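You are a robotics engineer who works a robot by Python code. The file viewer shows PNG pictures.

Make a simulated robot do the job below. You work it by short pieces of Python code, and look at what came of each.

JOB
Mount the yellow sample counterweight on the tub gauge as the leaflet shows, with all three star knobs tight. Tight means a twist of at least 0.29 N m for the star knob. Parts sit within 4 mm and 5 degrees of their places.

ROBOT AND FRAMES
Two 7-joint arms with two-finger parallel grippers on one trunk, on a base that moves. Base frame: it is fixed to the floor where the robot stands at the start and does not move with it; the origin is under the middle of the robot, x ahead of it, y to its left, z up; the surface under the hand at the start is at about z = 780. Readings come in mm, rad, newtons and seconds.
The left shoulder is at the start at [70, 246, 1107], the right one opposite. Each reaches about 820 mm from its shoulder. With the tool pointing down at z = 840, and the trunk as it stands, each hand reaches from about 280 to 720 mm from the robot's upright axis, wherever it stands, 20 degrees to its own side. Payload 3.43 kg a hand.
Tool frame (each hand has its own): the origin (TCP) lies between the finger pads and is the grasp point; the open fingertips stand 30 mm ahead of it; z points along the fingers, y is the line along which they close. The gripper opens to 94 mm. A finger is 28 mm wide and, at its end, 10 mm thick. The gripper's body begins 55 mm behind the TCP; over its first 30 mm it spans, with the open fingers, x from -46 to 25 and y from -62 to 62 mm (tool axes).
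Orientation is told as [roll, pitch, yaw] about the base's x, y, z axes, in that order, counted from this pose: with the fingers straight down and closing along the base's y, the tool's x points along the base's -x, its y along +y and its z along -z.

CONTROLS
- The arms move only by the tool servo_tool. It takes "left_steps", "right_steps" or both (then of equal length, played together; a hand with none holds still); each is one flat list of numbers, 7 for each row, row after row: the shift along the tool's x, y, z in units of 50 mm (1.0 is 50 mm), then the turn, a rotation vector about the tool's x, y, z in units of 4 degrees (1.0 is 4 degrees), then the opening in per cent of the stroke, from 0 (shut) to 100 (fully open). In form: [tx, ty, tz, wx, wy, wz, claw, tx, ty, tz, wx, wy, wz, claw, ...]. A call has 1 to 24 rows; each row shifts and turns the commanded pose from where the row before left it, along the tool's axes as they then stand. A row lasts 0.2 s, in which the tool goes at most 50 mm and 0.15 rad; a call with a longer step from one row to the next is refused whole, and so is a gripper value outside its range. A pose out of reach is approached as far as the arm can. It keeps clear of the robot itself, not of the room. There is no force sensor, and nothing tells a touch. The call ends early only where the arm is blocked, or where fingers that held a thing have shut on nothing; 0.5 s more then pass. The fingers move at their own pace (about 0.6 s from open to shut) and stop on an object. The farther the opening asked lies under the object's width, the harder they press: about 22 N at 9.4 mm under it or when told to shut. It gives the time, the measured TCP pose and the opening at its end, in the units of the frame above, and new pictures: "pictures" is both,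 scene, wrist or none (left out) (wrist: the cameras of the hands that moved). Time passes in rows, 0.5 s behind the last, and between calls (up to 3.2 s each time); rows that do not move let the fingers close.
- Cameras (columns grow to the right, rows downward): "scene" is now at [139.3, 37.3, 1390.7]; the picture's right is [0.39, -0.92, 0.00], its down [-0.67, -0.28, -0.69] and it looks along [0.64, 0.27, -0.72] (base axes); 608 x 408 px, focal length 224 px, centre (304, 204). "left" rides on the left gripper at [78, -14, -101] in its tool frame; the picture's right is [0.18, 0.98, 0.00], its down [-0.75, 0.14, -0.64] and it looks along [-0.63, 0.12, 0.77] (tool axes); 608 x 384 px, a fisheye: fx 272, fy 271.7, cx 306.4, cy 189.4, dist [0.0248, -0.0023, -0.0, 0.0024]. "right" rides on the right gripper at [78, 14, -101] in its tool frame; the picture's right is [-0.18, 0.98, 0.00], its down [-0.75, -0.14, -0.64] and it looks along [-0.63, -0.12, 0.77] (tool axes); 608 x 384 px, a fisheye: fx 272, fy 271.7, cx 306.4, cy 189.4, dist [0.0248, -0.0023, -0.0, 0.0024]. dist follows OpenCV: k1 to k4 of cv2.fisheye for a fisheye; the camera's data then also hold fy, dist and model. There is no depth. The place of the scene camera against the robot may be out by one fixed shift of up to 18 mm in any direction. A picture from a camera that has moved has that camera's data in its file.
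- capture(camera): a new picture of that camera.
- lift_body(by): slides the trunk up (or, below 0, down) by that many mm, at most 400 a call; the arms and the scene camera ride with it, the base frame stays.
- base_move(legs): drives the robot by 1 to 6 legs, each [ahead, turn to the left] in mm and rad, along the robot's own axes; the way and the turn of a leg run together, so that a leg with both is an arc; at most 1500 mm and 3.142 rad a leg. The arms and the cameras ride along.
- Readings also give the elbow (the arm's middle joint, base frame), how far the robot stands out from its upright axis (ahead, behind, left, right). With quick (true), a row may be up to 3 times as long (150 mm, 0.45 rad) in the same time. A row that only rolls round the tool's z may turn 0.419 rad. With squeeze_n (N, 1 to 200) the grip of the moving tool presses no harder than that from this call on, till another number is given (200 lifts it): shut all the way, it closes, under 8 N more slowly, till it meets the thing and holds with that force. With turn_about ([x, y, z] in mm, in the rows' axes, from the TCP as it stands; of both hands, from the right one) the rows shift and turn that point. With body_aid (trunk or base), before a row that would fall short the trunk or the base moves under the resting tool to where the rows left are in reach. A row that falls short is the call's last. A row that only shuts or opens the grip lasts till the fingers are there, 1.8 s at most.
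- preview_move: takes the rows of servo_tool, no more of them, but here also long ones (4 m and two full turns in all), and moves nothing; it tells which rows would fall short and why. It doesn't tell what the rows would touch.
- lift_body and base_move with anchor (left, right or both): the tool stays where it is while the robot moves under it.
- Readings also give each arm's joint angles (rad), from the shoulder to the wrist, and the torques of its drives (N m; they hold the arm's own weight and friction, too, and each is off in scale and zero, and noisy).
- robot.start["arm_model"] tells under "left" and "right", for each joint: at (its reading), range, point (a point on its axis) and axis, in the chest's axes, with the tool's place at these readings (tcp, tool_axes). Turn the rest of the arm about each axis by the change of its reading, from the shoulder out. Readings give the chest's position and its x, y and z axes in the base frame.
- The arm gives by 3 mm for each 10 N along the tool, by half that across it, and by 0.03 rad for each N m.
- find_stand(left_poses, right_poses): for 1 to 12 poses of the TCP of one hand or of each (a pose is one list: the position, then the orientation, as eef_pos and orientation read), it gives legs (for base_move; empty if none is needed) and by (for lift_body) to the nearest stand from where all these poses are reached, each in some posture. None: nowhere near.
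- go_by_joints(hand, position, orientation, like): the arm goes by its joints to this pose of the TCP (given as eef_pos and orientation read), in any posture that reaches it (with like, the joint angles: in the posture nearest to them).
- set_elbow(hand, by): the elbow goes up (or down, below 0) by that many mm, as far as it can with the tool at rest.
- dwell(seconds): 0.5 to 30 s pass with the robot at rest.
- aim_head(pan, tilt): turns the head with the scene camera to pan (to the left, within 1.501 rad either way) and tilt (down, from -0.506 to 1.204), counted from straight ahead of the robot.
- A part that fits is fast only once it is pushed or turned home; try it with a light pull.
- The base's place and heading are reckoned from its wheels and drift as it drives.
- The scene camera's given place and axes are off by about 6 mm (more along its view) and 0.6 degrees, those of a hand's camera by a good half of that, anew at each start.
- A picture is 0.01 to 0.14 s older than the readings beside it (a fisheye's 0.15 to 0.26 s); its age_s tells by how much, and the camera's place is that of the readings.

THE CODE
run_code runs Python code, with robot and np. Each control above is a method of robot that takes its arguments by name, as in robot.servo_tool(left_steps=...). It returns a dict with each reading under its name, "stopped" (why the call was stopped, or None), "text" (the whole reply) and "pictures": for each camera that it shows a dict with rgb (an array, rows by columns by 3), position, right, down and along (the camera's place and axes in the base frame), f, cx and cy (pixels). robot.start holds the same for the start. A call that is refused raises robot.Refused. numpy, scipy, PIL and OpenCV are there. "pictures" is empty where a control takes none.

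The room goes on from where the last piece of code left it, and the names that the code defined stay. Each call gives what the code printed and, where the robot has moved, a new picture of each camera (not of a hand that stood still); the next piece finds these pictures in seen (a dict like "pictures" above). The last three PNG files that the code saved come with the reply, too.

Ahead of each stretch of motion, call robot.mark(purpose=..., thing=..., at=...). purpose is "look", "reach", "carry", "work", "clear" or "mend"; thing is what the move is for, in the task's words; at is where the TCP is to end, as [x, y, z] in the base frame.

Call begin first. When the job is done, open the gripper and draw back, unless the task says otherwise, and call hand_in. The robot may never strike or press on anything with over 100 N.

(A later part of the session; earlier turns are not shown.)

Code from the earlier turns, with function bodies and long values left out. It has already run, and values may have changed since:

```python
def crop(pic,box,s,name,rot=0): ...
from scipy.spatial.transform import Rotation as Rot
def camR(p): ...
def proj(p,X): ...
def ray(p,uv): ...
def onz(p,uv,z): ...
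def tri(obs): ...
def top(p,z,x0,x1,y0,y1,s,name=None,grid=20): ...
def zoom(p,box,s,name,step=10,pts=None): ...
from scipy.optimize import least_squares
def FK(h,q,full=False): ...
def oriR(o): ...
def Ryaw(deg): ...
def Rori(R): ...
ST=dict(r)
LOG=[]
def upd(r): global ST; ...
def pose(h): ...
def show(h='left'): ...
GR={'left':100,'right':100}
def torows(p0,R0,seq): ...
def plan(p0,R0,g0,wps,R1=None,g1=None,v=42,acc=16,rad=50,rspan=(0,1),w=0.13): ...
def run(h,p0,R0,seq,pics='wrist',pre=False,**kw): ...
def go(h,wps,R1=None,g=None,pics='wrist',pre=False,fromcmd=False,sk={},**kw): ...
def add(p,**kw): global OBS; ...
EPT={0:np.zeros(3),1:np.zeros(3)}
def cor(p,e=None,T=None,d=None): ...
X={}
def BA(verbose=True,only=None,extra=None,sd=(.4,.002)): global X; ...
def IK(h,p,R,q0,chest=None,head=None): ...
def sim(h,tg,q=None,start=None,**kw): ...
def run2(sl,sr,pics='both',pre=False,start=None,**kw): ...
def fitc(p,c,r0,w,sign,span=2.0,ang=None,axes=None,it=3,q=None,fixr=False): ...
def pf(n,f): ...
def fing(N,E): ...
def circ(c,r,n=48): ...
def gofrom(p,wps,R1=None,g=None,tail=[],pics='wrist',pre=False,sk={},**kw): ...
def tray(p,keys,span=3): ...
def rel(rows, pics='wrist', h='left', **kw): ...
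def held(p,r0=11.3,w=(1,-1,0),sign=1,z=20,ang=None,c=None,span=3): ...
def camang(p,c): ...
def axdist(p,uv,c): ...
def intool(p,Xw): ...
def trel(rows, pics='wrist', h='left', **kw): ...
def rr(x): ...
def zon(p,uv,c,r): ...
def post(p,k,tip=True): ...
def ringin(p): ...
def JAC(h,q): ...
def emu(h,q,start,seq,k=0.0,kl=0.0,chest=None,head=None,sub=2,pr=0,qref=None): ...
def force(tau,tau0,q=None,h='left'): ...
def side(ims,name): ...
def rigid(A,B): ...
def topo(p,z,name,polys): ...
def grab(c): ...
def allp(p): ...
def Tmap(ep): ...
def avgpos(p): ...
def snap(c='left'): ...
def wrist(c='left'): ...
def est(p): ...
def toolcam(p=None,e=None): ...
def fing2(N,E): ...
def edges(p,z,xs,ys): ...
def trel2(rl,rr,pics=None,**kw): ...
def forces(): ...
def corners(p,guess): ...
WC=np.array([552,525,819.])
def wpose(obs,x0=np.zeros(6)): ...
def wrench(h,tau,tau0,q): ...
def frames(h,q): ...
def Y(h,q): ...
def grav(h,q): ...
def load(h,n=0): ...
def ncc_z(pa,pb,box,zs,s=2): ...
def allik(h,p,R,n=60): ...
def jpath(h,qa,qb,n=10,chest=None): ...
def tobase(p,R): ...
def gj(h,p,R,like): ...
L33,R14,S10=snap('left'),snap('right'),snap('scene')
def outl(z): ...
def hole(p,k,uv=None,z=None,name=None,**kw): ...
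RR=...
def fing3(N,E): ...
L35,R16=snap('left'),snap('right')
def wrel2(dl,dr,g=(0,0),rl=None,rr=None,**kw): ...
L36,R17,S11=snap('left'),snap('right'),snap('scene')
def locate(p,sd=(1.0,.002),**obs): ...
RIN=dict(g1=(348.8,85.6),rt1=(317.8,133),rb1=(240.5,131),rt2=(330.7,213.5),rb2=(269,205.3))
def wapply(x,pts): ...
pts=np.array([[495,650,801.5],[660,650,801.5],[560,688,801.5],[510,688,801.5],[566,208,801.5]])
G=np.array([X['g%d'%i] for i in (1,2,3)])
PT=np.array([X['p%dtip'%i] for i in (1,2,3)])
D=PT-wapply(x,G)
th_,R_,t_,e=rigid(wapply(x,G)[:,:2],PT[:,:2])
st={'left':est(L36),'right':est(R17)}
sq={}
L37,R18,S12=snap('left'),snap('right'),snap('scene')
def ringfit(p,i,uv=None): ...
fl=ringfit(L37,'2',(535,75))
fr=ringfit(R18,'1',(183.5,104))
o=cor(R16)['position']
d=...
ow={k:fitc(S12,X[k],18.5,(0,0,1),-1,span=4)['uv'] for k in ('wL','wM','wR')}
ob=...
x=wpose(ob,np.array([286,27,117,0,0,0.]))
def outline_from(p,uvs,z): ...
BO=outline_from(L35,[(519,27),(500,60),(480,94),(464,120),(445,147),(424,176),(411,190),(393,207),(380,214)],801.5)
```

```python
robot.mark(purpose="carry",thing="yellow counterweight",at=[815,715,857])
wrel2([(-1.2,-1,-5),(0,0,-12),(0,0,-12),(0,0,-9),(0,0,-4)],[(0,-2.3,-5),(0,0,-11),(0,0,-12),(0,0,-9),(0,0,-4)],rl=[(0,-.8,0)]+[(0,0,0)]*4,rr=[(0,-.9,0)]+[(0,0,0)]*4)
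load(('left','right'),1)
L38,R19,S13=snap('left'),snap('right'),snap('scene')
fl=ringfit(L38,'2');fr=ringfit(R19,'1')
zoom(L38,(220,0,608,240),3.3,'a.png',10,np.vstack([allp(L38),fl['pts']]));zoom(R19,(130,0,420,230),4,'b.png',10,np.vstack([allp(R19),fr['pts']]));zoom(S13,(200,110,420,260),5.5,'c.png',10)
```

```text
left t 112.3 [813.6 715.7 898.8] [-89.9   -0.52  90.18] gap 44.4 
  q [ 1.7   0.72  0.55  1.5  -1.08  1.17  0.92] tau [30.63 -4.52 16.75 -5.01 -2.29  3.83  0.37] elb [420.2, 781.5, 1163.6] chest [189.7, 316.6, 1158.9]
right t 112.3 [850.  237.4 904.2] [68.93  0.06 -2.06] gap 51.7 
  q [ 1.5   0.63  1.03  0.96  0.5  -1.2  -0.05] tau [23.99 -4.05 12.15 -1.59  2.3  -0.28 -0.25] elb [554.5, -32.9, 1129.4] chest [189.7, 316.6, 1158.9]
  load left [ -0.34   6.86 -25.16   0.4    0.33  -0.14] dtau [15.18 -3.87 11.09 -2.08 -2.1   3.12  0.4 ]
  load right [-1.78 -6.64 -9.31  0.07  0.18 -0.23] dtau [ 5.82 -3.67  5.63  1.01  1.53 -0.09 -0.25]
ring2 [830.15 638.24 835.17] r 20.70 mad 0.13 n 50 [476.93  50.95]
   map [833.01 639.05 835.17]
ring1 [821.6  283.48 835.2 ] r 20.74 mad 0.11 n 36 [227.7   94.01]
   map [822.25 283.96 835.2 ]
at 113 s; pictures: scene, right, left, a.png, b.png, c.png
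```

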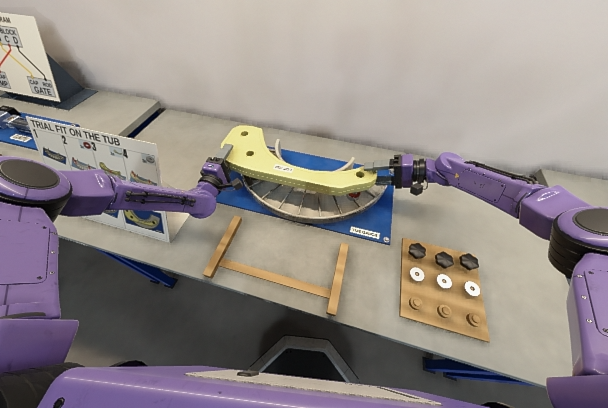

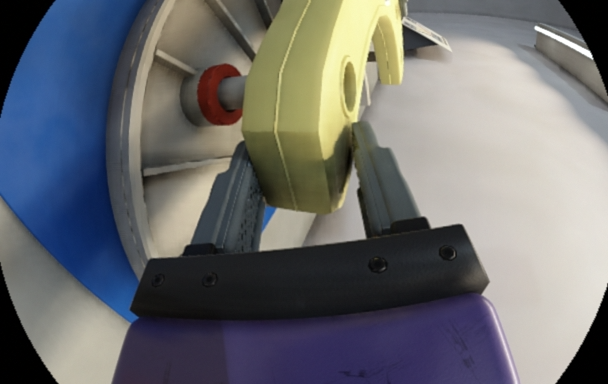

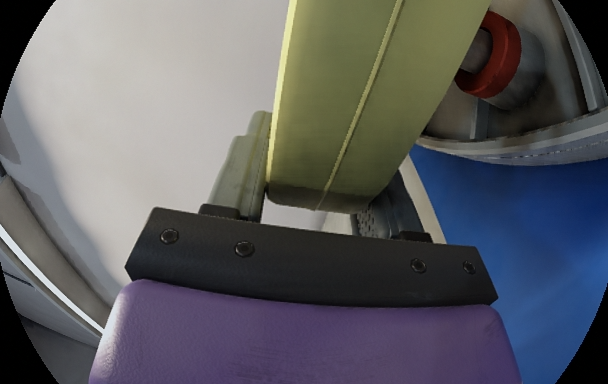

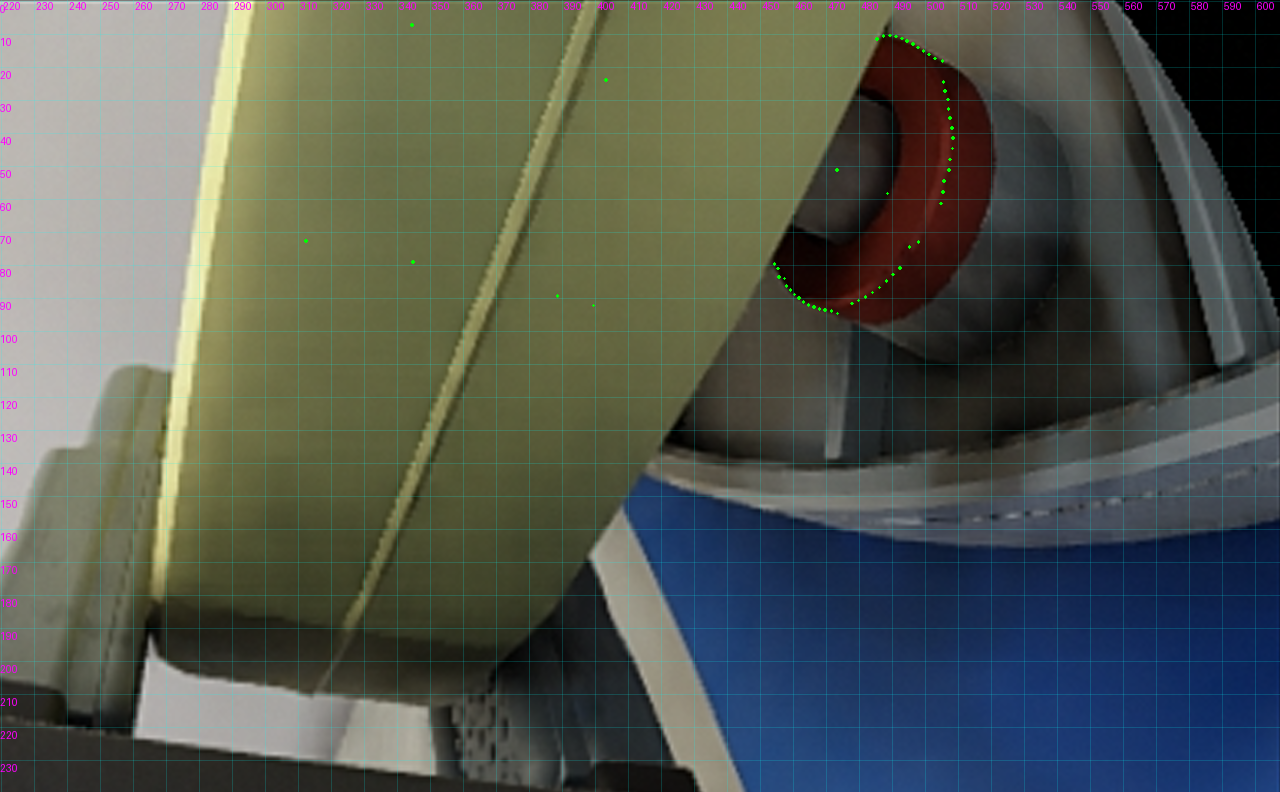

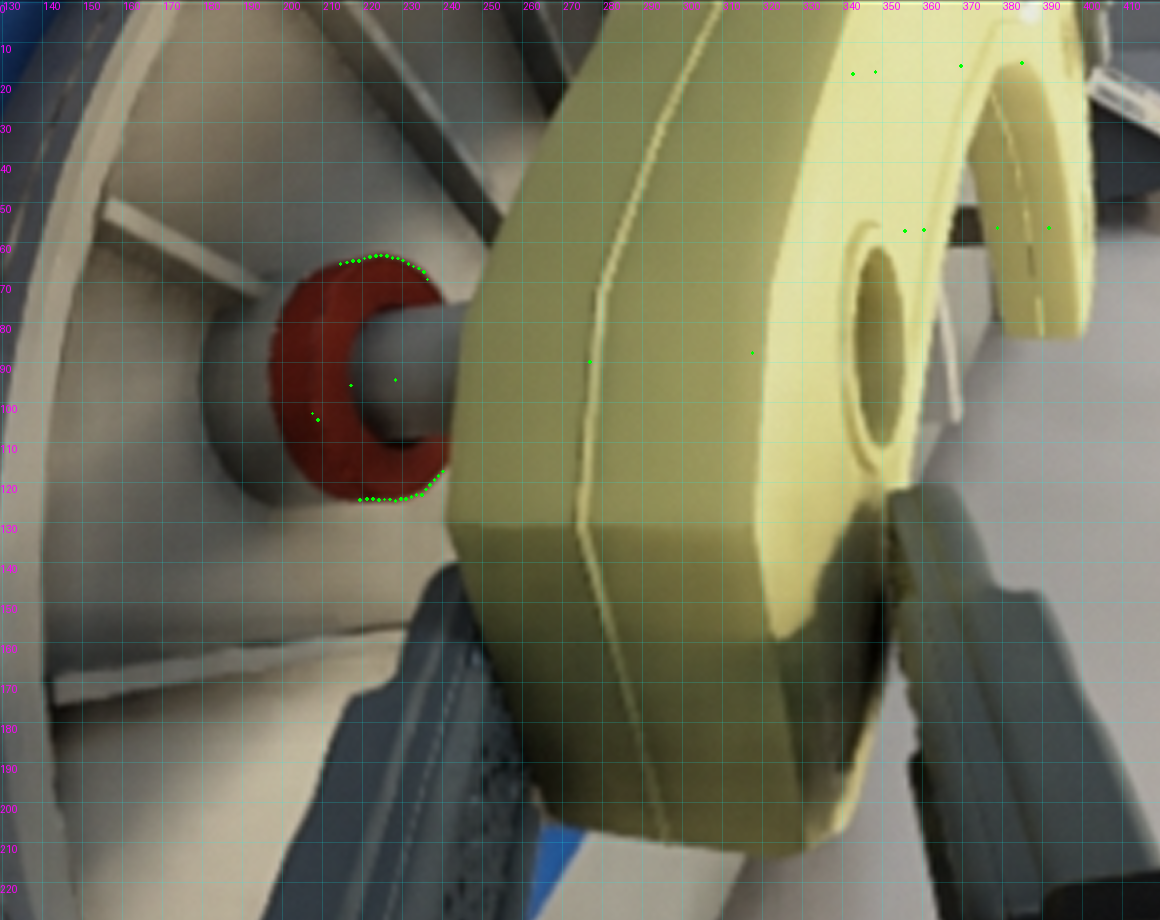

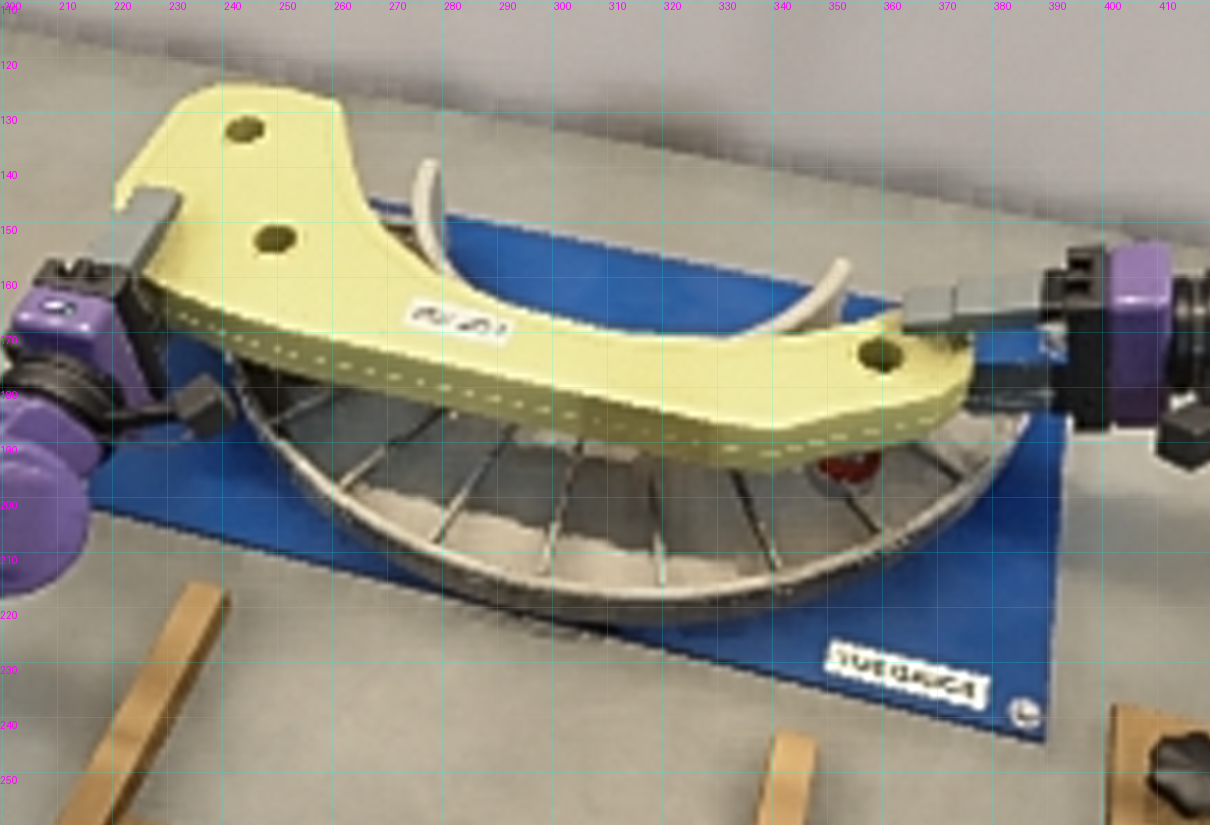

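```python
robot.mark(purpose="carry",thing="yellow counterweight",at=[815,715,857])
wrel2([(0,0,-5),(0,0,-7),(0,0,-7),(0,0,-5)],[(0,-0.3,-5),(0,0,-7),(0,0,-7),(0,0,-5)])
ld=load(('left','right'))
if ld['left'][2]<-18 and ld['right'][2]<-5:
    wrel2([(0,0,-6),(0,0,-7),(0,0,-5)],[(0,0,-6),(0,0,-7),(0,0,-5)]);ld=load(('left','right'),1)
L39,R20,S14=snap('left'),snap('right'),snap('scene')
zoom(L39,(220,0,608,240),3.3,'a.png',10,allp(L39));zoom(R20,(130,0,420,230),4,'b.png',10,allp(R20));zoom(S14,(200,110,420,260),5.5,'c.png',10)
```

```text
left t 114.1 [814.5 715.8 875.7] [-90.07  -0.46  90.07] gap 44.4 
  q [ 1.63  0.68  0.55  1.43 -1.11  1.21  0.95] tau [29.23 -4.91 15.42 -3.43 -2.93  3.45  0.63] elb [427.9, 770.9, 1149.6] chest [189.9, 317.2, 1158.8]
right t 114.1 [851.3 238.2 880.4] [69.21  0.   -2.18] gap 51.3 
  q [ 1.44  0.59  1.04  0.88  0.52 -1.23 -0.08] tau [23.61 -1.95 11.61 -1.88  2.03 -0.53 -0.25] elb [556.1, -23.7, 1113.4] chest [189.9, 317.2, 1158.8]
  load left [  3.1    8.35 -24.93   0.62   0.27   0.61] dtau [13.88 -4.87 10.26 -0.55 -2.7   2.74  0.62]
  load right [  0.6   -3.94 -10.3    0.17   0.2   -0.13] dtau [ 5.41 -2.28  5.37  0.86  1.31 -0.42 -0.24]
left t 115.1 [814.8 715.9 858.2] [-90.07  -0.34  89.95] gap 44.4 
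  q [ 1.57  0.65  0.55  1.37 -1.12  1.23  0.97] tau [28.56 -5.14 14.55 -4.06 -2.65  3.53  0.52] elb [433.0, 760.4, 1134.1] chest [189.2, 318.7, 1158.3]
right t 115.1 [849.1 238.5 864.8] [69.1   0.   -2.29] gap 51.3 
  q [ 1.4   0.56  1.05  0.82  0.54 -1.25 -0.09] tau [21.87 -1.22  9.74 -2.46  1.58 -0.35 -0.36] elb [554.8, -13.5, 1100.2] chest [189.2, 318.7, 1158.3]
  load left [  0.35   8.62 -21.67   0.47   0.84   0.27] dtau [13.13 -5.4   9.63 -1.26 -2.44  2.88  0.48]
  load right [-0.34 -3.6  -6.21  0.18  0.26  0.02] dtau [ 3.67 -1.83  3.53  0.59  0.85 -0.08 -0.24]
at 116 s; pictures: scene, right, left, a.png, b.png, c.png
```

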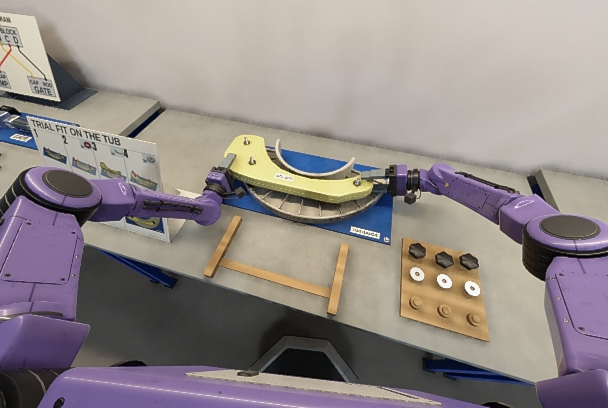

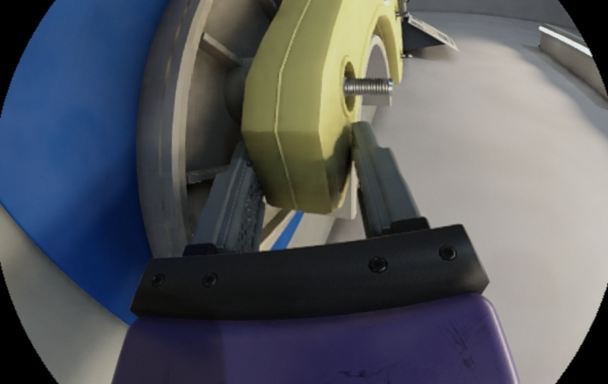

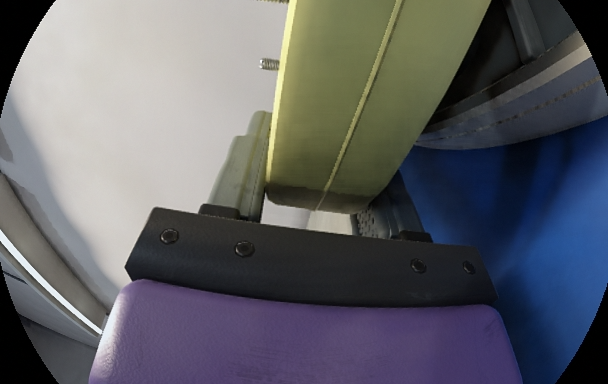

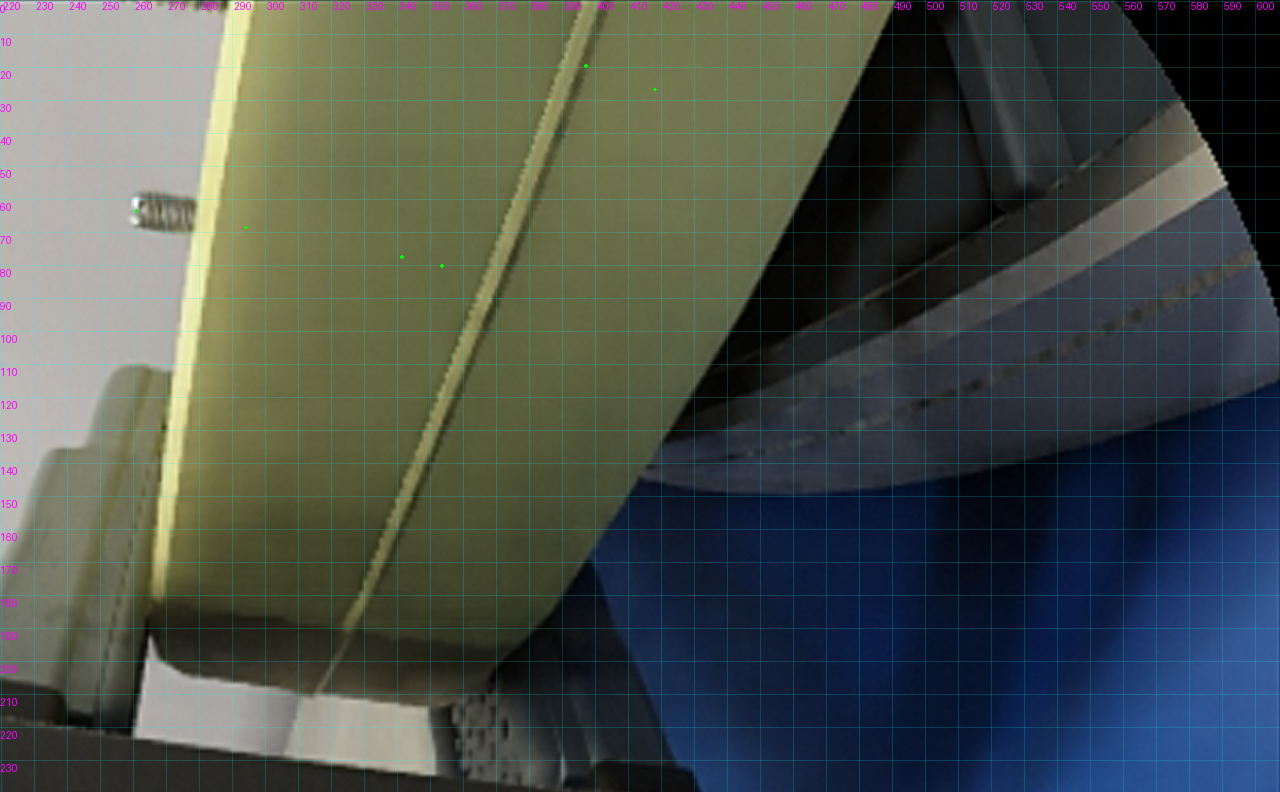

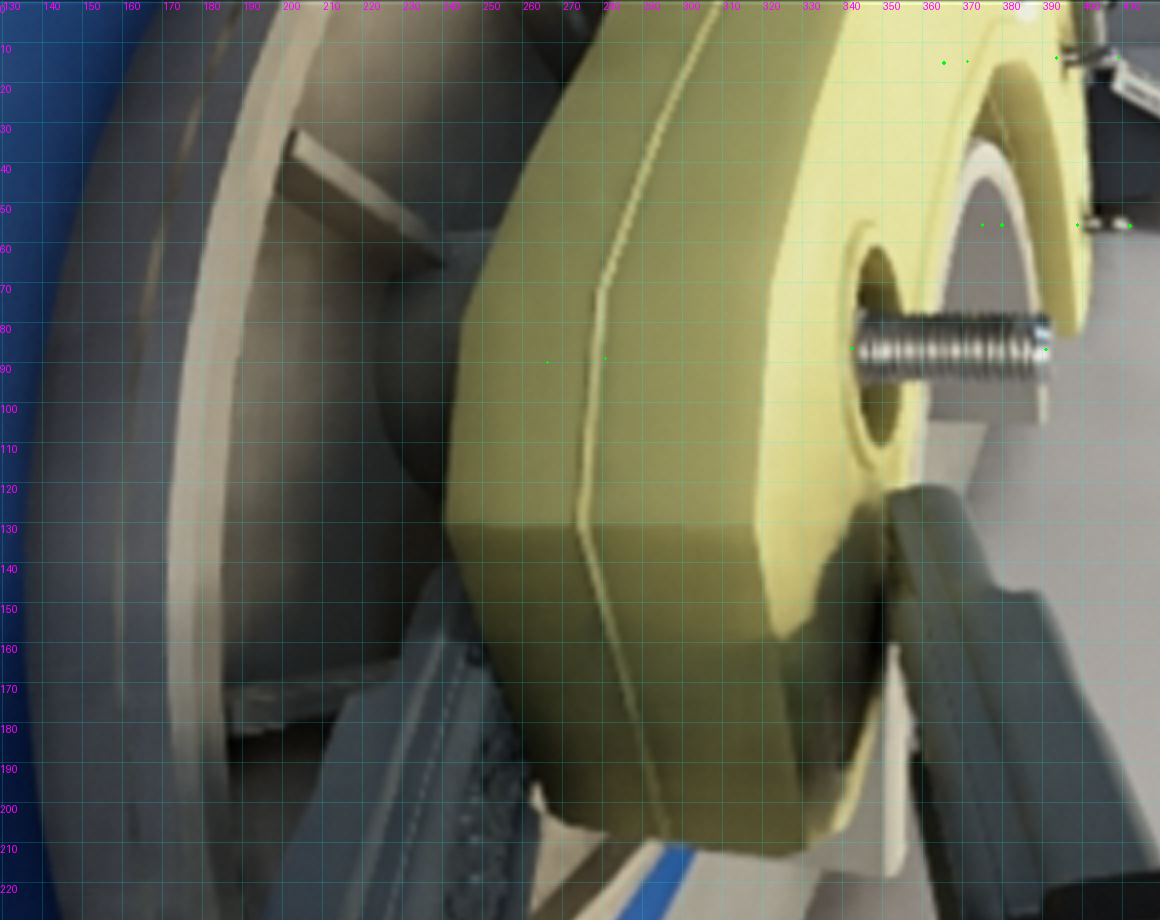

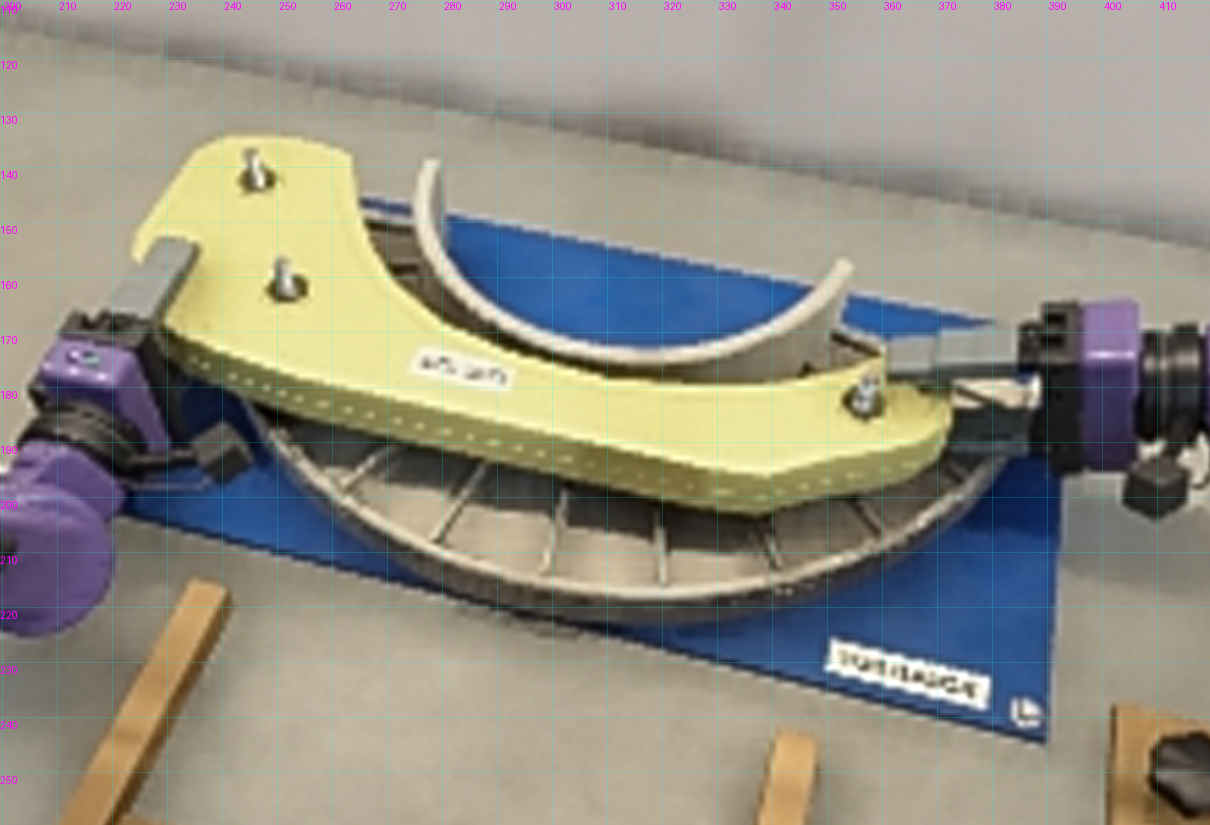

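```python
robot.mark(purpose="carry",thing="yellow counterweight",at=[815,716,857])
wrel2([(0.5,1,-4),(0.5,1,-2.5)],[(0.5,0,-1.2),(0.5,0,-0.8)]);ld=load(('left','right'))
robot.mark(purpose="clear",thing="yellow counterweight",at=[735,716,860])
wrel2([(0,0,0.5)],[(0,0,0.7)],g=(54,61));ld=load(('left','right'),1)
L40,R21=snap('left'),snap('right')
side([zoom(L40,(220,0,500,240),2.5,None,10,allp(L40)),zoom(R21,(170,0,420,240),2.5,None,10,allp(R21))],'a.png')
```

```text
left t 116.3 [814.5 716.  856. ] [-90.3   -0.23  90.07] gap 44.4 
  q [ 1.56  0.64  0.55  1.35 -1.12  1.23  0.98] tau [25.32 -4.18 12.02 -3.65 -1.74  2.8   0.27] elb [437.5, 760.5, 1132.5] chest [186.8, 316.4, 1159.8]
right t 116.3 [849.1 238.5 864.7] [68.75 -0.29 -2.29] gap 51.2 
  q [ 1.39  0.55  1.05  0.81  0.54 -1.25 -0.09] tau [21.3  -0.72  8.37 -3.82  1.13  0.29 -0.31] elb [556.9, -9.8, 1097.7] chest [186.8, 316.4, 1159.8]
  load left [ -0.07   8.13 -16.31   0.26   0.34  -0.41] dtau [ 9.78 -4.57  7.28 -0.6  -1.54  2.08  0.26]
  load right [-6.19 -2.91 -2.47  0.26  0.11 -0.54] dtau [ 3.01 -1.26  2.56 -1.01  0.41  0.41 -0.3 ]
left t 117.0 [814.9 713.3 857.6] [-91.1    0.    90.01] gap 51.1 
  q [ 1.55  0.63  0.56  1.33 -1.12  1.24  0.99] tau [17.71  1.61  5.57 -4.83 -0.1   1.4   0.06] elb [435.1, 758.7, 1128.7] chest [184.2, 315.9, 1159.5]
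right t 117.0 [849.7 238.1 866.3] [68.81 -0.74 -2.41] gap 57.1 
  q [ 1.39  0.55  1.05  0.8   0.54 -1.25 -0.1 ] tau [16.71  1.67  4.58 -3.85  0.01 -0.11 -0.14] elb [558.4, -11.3, 1101.6] chest [184.2, 315.9, 1159.5]
  load left [-0.74 -2.42 -2.46  0.06  0.14  0.16] dtau [ 1.8   1.32  0.69 -1.51  0.15  0.61  0.06]
  load right [0.41 2.5  2.47 0.38 0.17 0.11] dtau [-1.6   1.87 -1.43 -0.69 -0.81  0.11 -0.13]
at 118 s; pictures: scene, right, left, a.png
```

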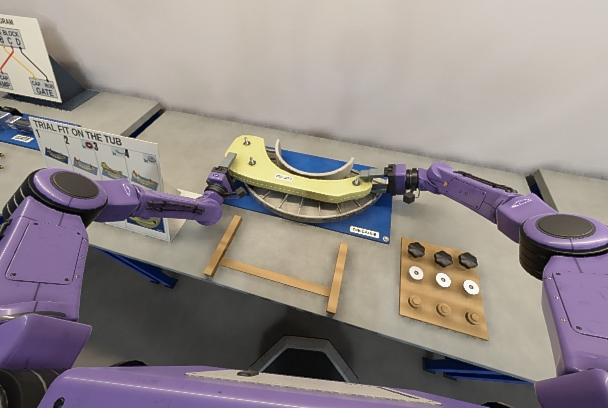

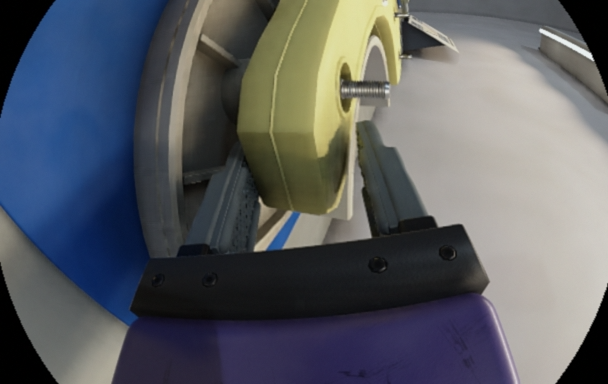

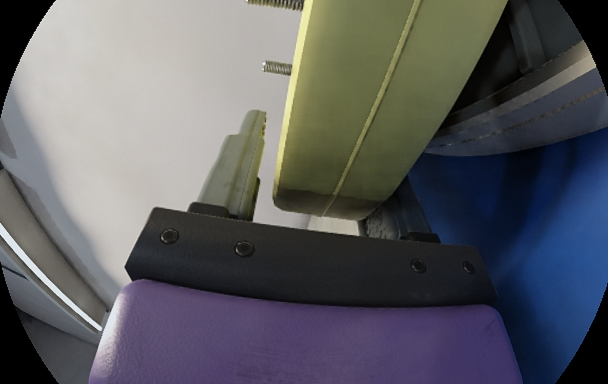

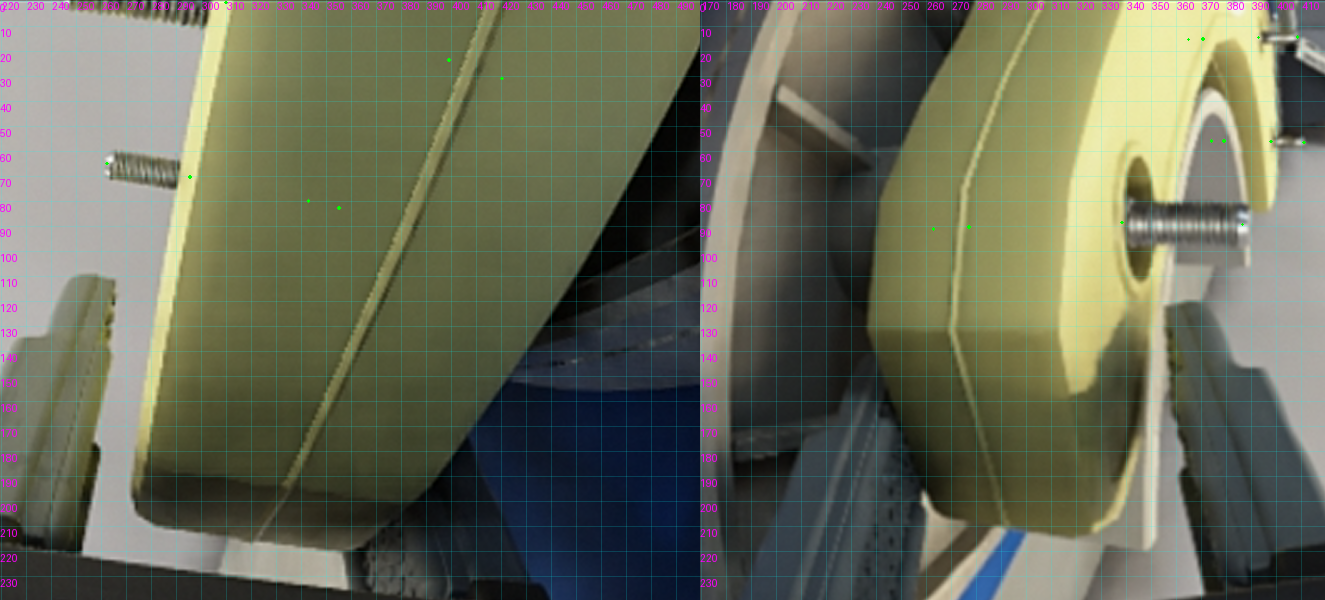

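```python
st={'left':est(L40),'right':est(R21)};pl,pr_=st['left'][0],st['right'][0]
sl=plan(*st['left'],54,[pl+[-12,0.5,-1.5],pl+[-100,2,-1.5],pl+[-110,-40,150]],None,54,v=32,acc=10,rad=28)
sr=plan(*st['right'],61,[pr_-60*RR[:,2]+[0,0,1],[700,40,1040]],None,61,v=32,acc=8,rad=15)
robot.mark(purpose="clear",thing="yellow counterweight",at=[float(v) for v in sl[-1][0]])
r=run2(sl,sr,start=st,pics=None)
L41,R22,S15=snap('left'),snap('right'),snap('scene')
qL=np.array(ST['left_joint angles']);qR=np.array(ST['right_joint angles'])
for like in ([2.1,.1,.85,1.3,-.4,-1.4,1.1],[2.25,-.1,.65,1.3,-.2,-1.2,1.1]):
    qb,e,el=IK('left',[731,376,1000],Ryaw(3),np.array(like));print(qb,e,el);jpath('left',qL,qb)
zoom(L41,(280,0,608,240),3.5,'a.png',10,allp(L41))
```

```text
14 every row is in reach
left t 120.8 [ 704.4  674.5 1010.6] [-91.04   0.06  90.13] gap 50.6 
  q [ 2.17  1.12  0.4   2.16 -1.    1.16  0.51] tau [10.07 -4.17  7.03 -0.04 -0.57  0.43  0.03] elb [310.3, 839.0, 1214.4] chest [183.7, 316.5, 1159.6]
  err [-2.01  3.39  2.72]
right t 120.8 [ 700.4   43.4 1040.4] [68.07 -1.03 -2.29] gap 57.3 
  q [ 2.07  1.54  0.93  1.69  0.05 -1.43  0.38] tau [ 9.61 -6.4   8.79 -0.63  0.97  0.19  0.11] elb [368.8, -199.7, 1161.0] chest [183.7, 316.5, 1159.6]
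  err [0.4 3.4 0.4]
[ 2.1  -0.03  0.87  1.2  -0.36 -1.43  1.2 ] 0.018734444566755406 [ 479.39  575.9  1287.7 ]
0.0 tcp [ 705.  675. 1011.] z [1.   0.   0.02] low [651. 650. 960.] wrist [ 515.  675. 1008.] elbow [ 308.  842. 1213.]
0.1 tcp [ 736.  641. 1005.] z [ 0.98 -0.17 -0.09] low [760. 629. 951.] wrist [ 550.  673. 1022.] elbow [ 335.  827. 1229.]
0.2 tcp [760. 606. 997.] z [ 0.93 -0.31 -0.22] low [776. 598. 939.] wrist [ 584.  665. 1038.] elbow [ 361.  809. 1244.]
0.3 tcp [777. 573. 988.] z [ 0.84 -0.4  -0.37] low [785. 569. 928.] wrist [ 618.  650. 1057.] elbow [ 385.  788. 1256.]
0.4 tcp [786. 541. 980.] z [ 0.73 -0.46 -0.51] low [787. 543. 920.] wrist [ 648.  627. 1078.] elbow [ 407.  764. 1267.]
0.5 tcp [790. 510. 975.] z [ 0.6  -0.46 -0.65] low [784. 520. 916.] wrist [ 676.  597. 1099.] elbow [ 427.  737. 1276.]
0.6 tcp [787. 480. 972.] z [ 0.47 -0.43 -0.77] low [776. 498. 917.] wrist [ 698.  562. 1119.] elbow [ 443.  708. 1282.]
0.7 tcp [779. 452. 974.] z [ 0.33 -0.36 -0.87] low [763. 478. 922.] wrist [ 716.  520. 1139.] elbow [ 457.  676. 1287.]
0.8 tcp [766. 425. 979.] z [ 0.2  -0.26 -0.94] low [748. 460. 934.] wrist [ 727.  475. 1158.] elbow [ 468.  644. 1289.]
0.9 tcp [750. 400. 988.] z [ 0.09 -0.14 -0.99] low [732. 442. 950.] wrist [ 732.  426. 1175.] elbow [ 476.  610. 1289.]
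1.0 tcp [ 731.  376. 1000.] z [ 0. -0. -1.] low [714. 425. 970.] wrist [ 731.  376. 1190.] elbow [ 479.  576. 1288.]
[ 2.2  -0.13  0.68  1.2  -0.15 -1.34  1.06] 0.025107982793581216 [ 467.88  548.59 1307.46]
0.0 tcp [ 705.  675. 1011.] z [1.   0.   0.02] low [651. 650. 960.] wrist [ 515.  675. 1008.] elbow [ 308.  842. 1213.]
0.1 tcp [ 736.  645. 1002.] z [ 0.98 -0.16 -0.1 ] low [759. 633. 947.] wrist [ 549.  674. 1021.] elbow [ 336.  826. 1232.]
0.2 tcp [760. 614. 991.] z [ 0.93 -0.28 -0.24] low [775. 607. 934.] wrist [ 583.  667. 1037.] elbow [ 363.  806. 1249.]
0.3 tcp [777. 585. 982.] z [ 0.85 -0.36 -0.39] low [785. 583. 922.] wrist [ 616.  653. 1055.] elbow [ 387.  783. 1264.]
0.4 tcp [788. 555. 975.] z [ 0.74 -0.41 -0.53] low [789. 560. 915.] wrist [ 647.  632. 1076.] elbow [ 409.  756. 1278.]
0.5 tcp [793. 525. 971.] z [ 0.62 -0.41 -0.67] low [787. 538. 912.] wrist [ 675.  604. 1098.] elbow [ 427.  726. 1289.]
0.6 tcp [791. 495. 970.] z [ 0.49 -0.38 -0.78] low [780. 515. 915.] wrist [ 698.  568. 1119.] elbow [ 443.  693. 1298.]
0.7 tcp [784. 465. 973.] z [ 0.35 -0.33 -0.88] low [768. 493. 922.] wrist [ 716.  527. 1140.] elbow [ 455.  658. 1304.]
0.8 tcp [771. 435. 979.] z [ 0.22 -0.24 -0.94] low [753. 470. 935.] wrist [ 728.  480. 1159.] elbow [ 463.  622. 1308.]
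0.9 tcp [753. 405. 989.] z [ 0.1  -0.13 -0.99] low [735. 448. 951.] wrist [ 733.  430. 1176.] elbow [ 467.  586. 1309.]
1.0 tcp [ 731.  376. 1000.] z [ 0. -0. -1.] low [714. 425. 970.] wrist [ 731.  376. 1190.] elbow [ 468.  549. 1307.]
at 121 s; pictures: scene, right, left, a.png
```

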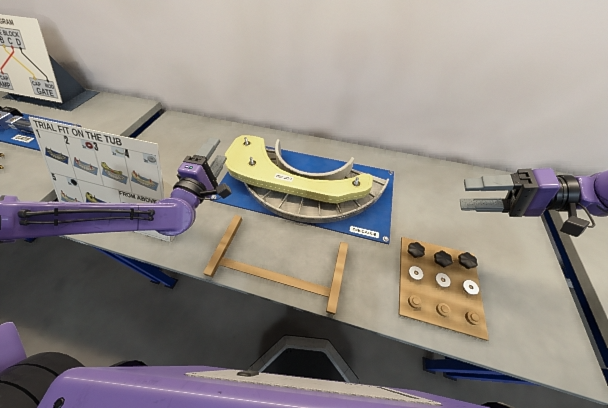

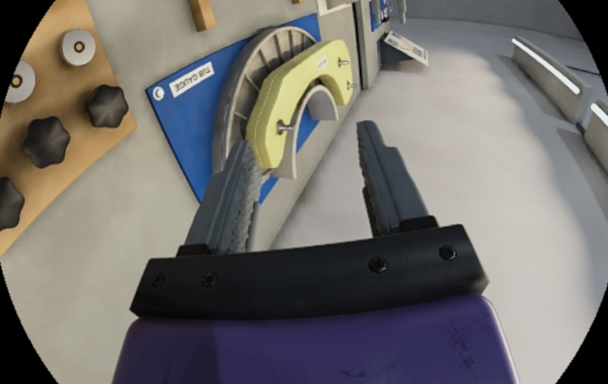

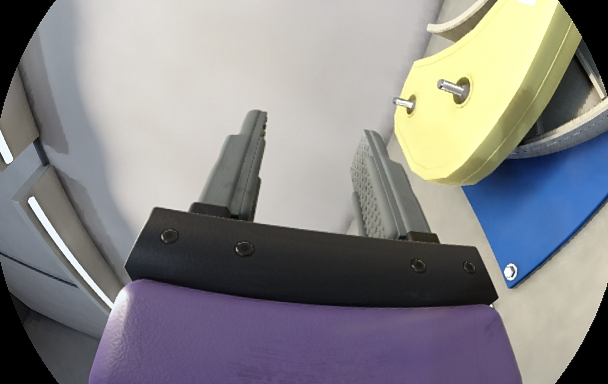

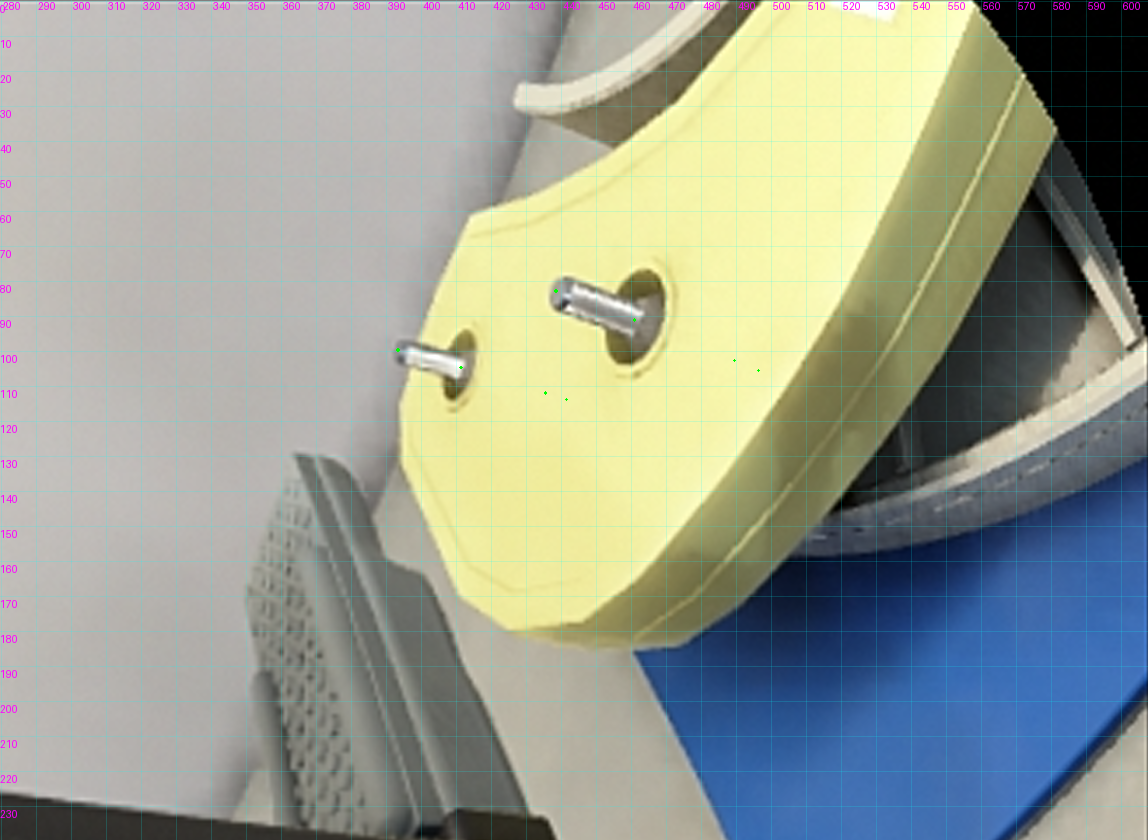

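```python
robot.mark(purpose="reach",thing="first washer",at=[590,-56,830])
gj('left',[731,376,1005],Ryaw(3),[2.1,-.03,.87,1.2,-.36,-1.43,1.2])
L42=snap('left')
r=upd(robot.base_move(legs=[[0,float(np.radians(-48.5))]]));CUR=3;EPT[3]=EPT[2].copy();show('left');print(ST['robot x, y, heading'],ST['right_eef_pos'])
r=upd(robot.aim_head(pan=0.8,tilt=0.9))
L43,S16=snap('left'),snap('scene')
zoom(L43,(200,0,608,230),3.2,'a.png',10,allp(L43));zoom(L42,(100,0,608,260),2.6,'b.png',10,allp(L42))
```

```text
left t 124.1 [ 731.5  378.  1006.6] [ 0.   -0.11  3.32] gap 50.6 
  q [ 2.11 -0.02  0.86  1.21 -0.35 -1.44  1.2 ] tau [16.33  3.62  4.99 -5.91  0.11 -0.05 -0.05] elb [478.8, 578.8, 1288.0] chest [184.1, 314.9, 1157.2]
  err [ 0.81 -1.    1.6 ] [ 0.01 -0.11  0.13]
left t 126.9 [ 592.9  -53.  1005.6] [ -0.06  -0.06 -45.09] gap 50.6 
  q [ 2.12 -0.02  0.86  1.21 -0.34 -1.44  1.2 ] tau [15.99  3.96  5.21 -5.37  0.04  0.   -0.02] elb [574.6, 269.6, 1290.3] chest [184.3, 315.4, 1157.2]
[186.8, 310.4, -0.706] [321.3, -252.4, 1040.9]
at 128 s; pictures: scene, right, left, a.png, b.png
```

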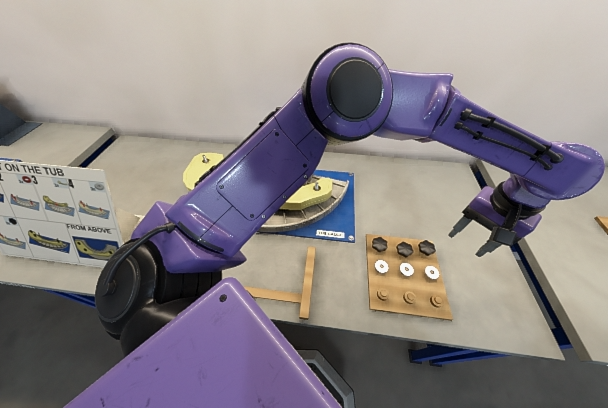

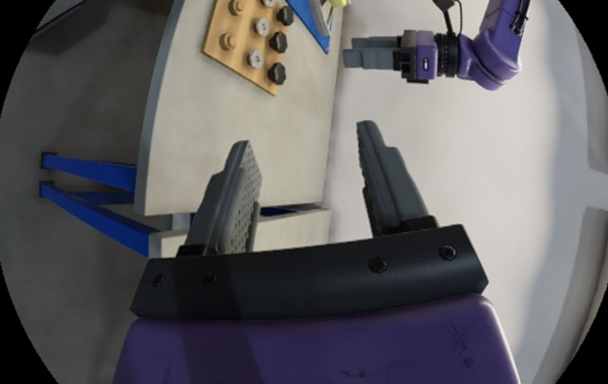

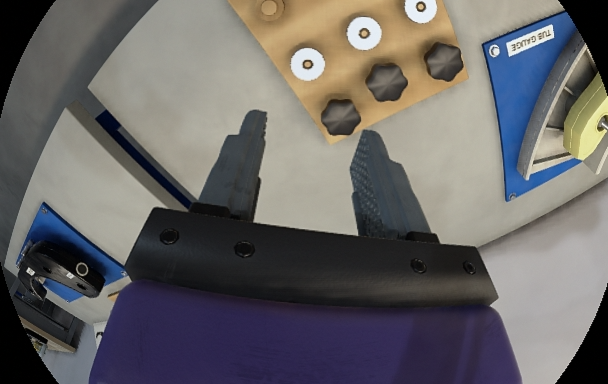

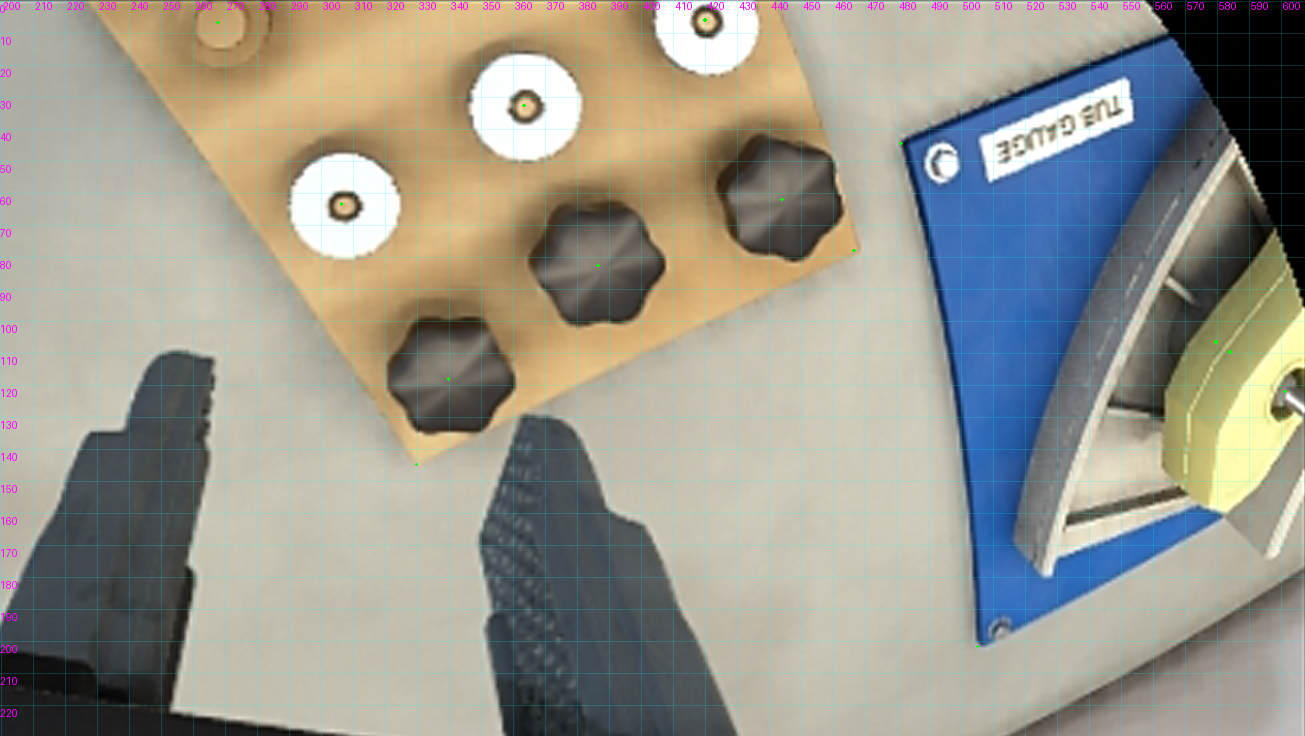

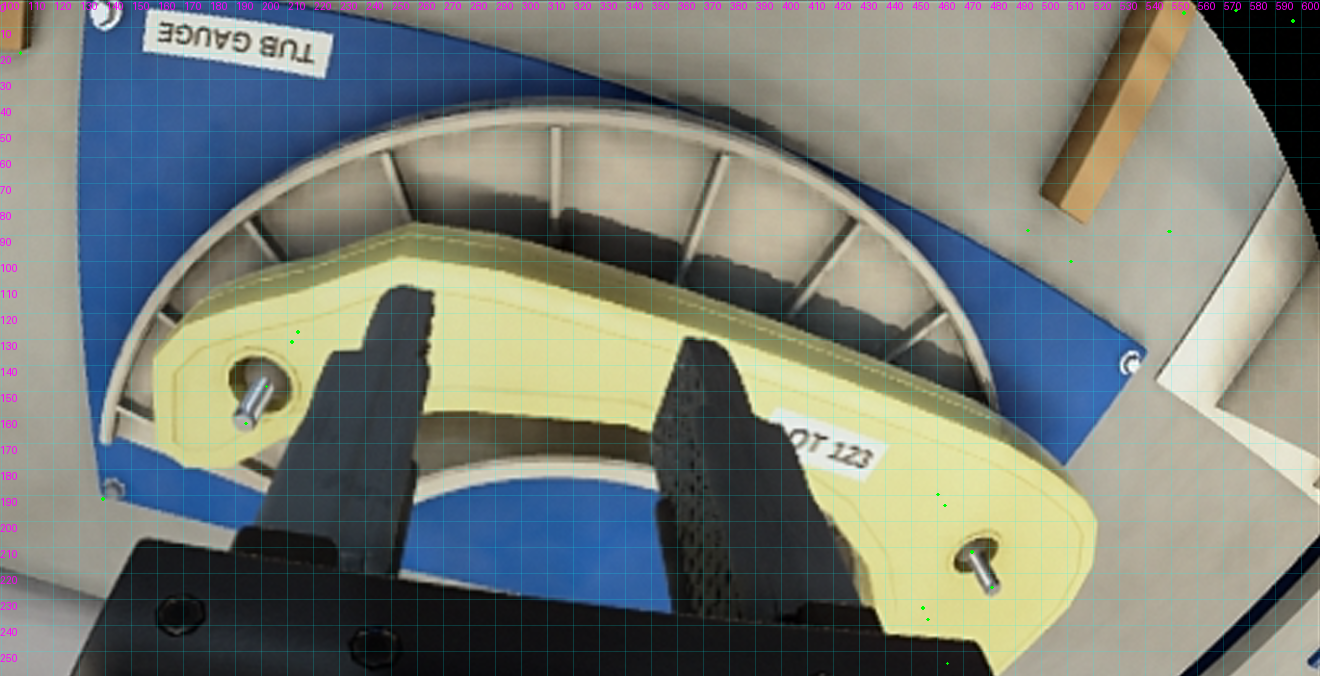

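```python
def tray(p,keys,span=3):
    pts=[]
    for k in keys:
        f=fitc(p,X[k],18.4,(0,0,1),-1,span=span);pf(k,f);pts.append(f['pts'])
        if f['mad']<.2 and f['n']>40: add(p,**{k:f['uv']})
    return np.vstack(pts)
tray(L43,['wR','wM']);add(L43,wL=(420.8,5.8),trayFR=(330.3,145),trayFL=(468,77.6),blueNR=(482.8,44.3),blueFR=(506.3,201.8),kR=(340.7,118.5),kM=(387.3,83),kL=(445.3,62.5))
add(L42,p1tip=(193.2,161.8),p2tip=(481.8,225.8),blueFR=(139.3,191.3));add(L41,p2tip=(439.5,83.3),p3tip=(394,100.3))
def ba(only='p1tip p2tip p3tip wR wM wL kR kM kL'):
    BA(extra=fing3,sd=(.8,.002),only=only.split())
ba()
def gofrom(p,wps,R1=None,g=None,pre=False,**kw):
    p0,R0=est(p);seq=plan(p0,R0,GR['left'],wps,R1,g,**kw)
    t=robot.preview_move(left_steps=torows(p0,R0,seq)[:168])['text']
    q,els=emu('left',ST['left_joint angles'],(p0,R0),seq);print('  rows',len(seq),'emu',q,'elbow zmin,ymax',els[:,2].min().round(),els[:,1].max().round())
    if pre or 'fall short' in t or els[:,2].min()<990: print(len(seq),t);return
    run('left',p0,R0,seq,None);return snap()
w=X['wR'];robot.mark(purpose="reach",thing="first washer",at=[float(w[0]),float(w[1]),829])
L44=gofrom(L43,[w+[0,0,70],w+[0,0,23]],Ryaw(-45),58,v=36,acc=12)
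def wash(p,c=(0,0,23),r0=18.45):
    q=toolcam(p);ang=np.r_[-70:71:4,110:251:4]
    f=fitc(p,c,r0,(0,0,1),-1,q=q,ang=ang,span=3);o=q['position'];cc=o+(f['c']-o)*r0/f['r'];pf('washer',f);print('   by size',cc)
    g=fitc(p,cc,5.8,(1,1,1),1,q=q,span=1.2);pf('  hole',g);return cc,np.vstack([f['pts'],g['pts']])
c,pts=wash(L44);zoom(L44,(240,90,400,210),7,'a.png',10,pts)
```

```text
wR [590.84 -55.91 806.41] r 18.70 mad 0.20 n 72 [307.14  64.16]
wM [593.91  14.28 806.39] r 18.55 mad 0.12 n 72 [363.84  33.12]
rms 0.28573571109056
scene [ 6.6   3.27 17.3 ] [-0.16  0.35  0.4 ]
left [-3.1   2.82  2.92] [-0.33  0.48 -0.24]
right [ 0.64 -2.06 -1.33] [-0.23  0.21 -0.15]
ep 0 [ 2.45 -2.07] -0.4513974506963283
ep 2 [ 0.29 -0.71] -0.2525211816052938
ep 3 [0.87 0.71] -0.43923593281064116
wR [589.44 -56.27 806.34]
wM [592.94  13.86 806.32]
wL [596.19  83.91 806.33]
kR [664.48 -59.83 812.61]
kM [654.38   8.27 812.55]
kL [665.35  81.01 812.67]
p1tip [822.1  283.66 898.71]
p2tip [833.03 638.86 898.91]
p3tip [924.73 694.71 898.83]
  big p3tip left [ 770.9  283.  1140.4] [1.47 0.53]
  big blueNR left [515.1 -52.8 826.7] [ 0.67 -1.07]
  rows 8 emu [ 1.78 -0.13  0.72  1.09 -0.56 -1.13  1.12] elbow zmin,ymax 1194.0 265.0
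left t 130.4 [592.3 -53.2 830.5] [  0.11   0.17 -44.69] gap 54.7 
  q [ 1.79 -0.13  0.7   1.1  -0.55 -1.12  1.11] tau [16.16  1.71  4.62 -5.19 -0.08  0.04 -0.03] elb [574.4, 232.7, 1198.8] chest [183.8, 315.2, 1157.4]
  err [2.86 3.07 1.16] [0.2  0.04 0.31]
washer [-0.09 -0.99 23.  ] r 18.24 mad 0.10 n 72 [308.78 147.76]
   by size [-0.93 -0.8  24.42]
  hole [-1.06 -0.69 24.42] r 6.28 mad 0.09 n 67 [308.93 147.98]
at 130 s; pictures: scene, left, a.png
```

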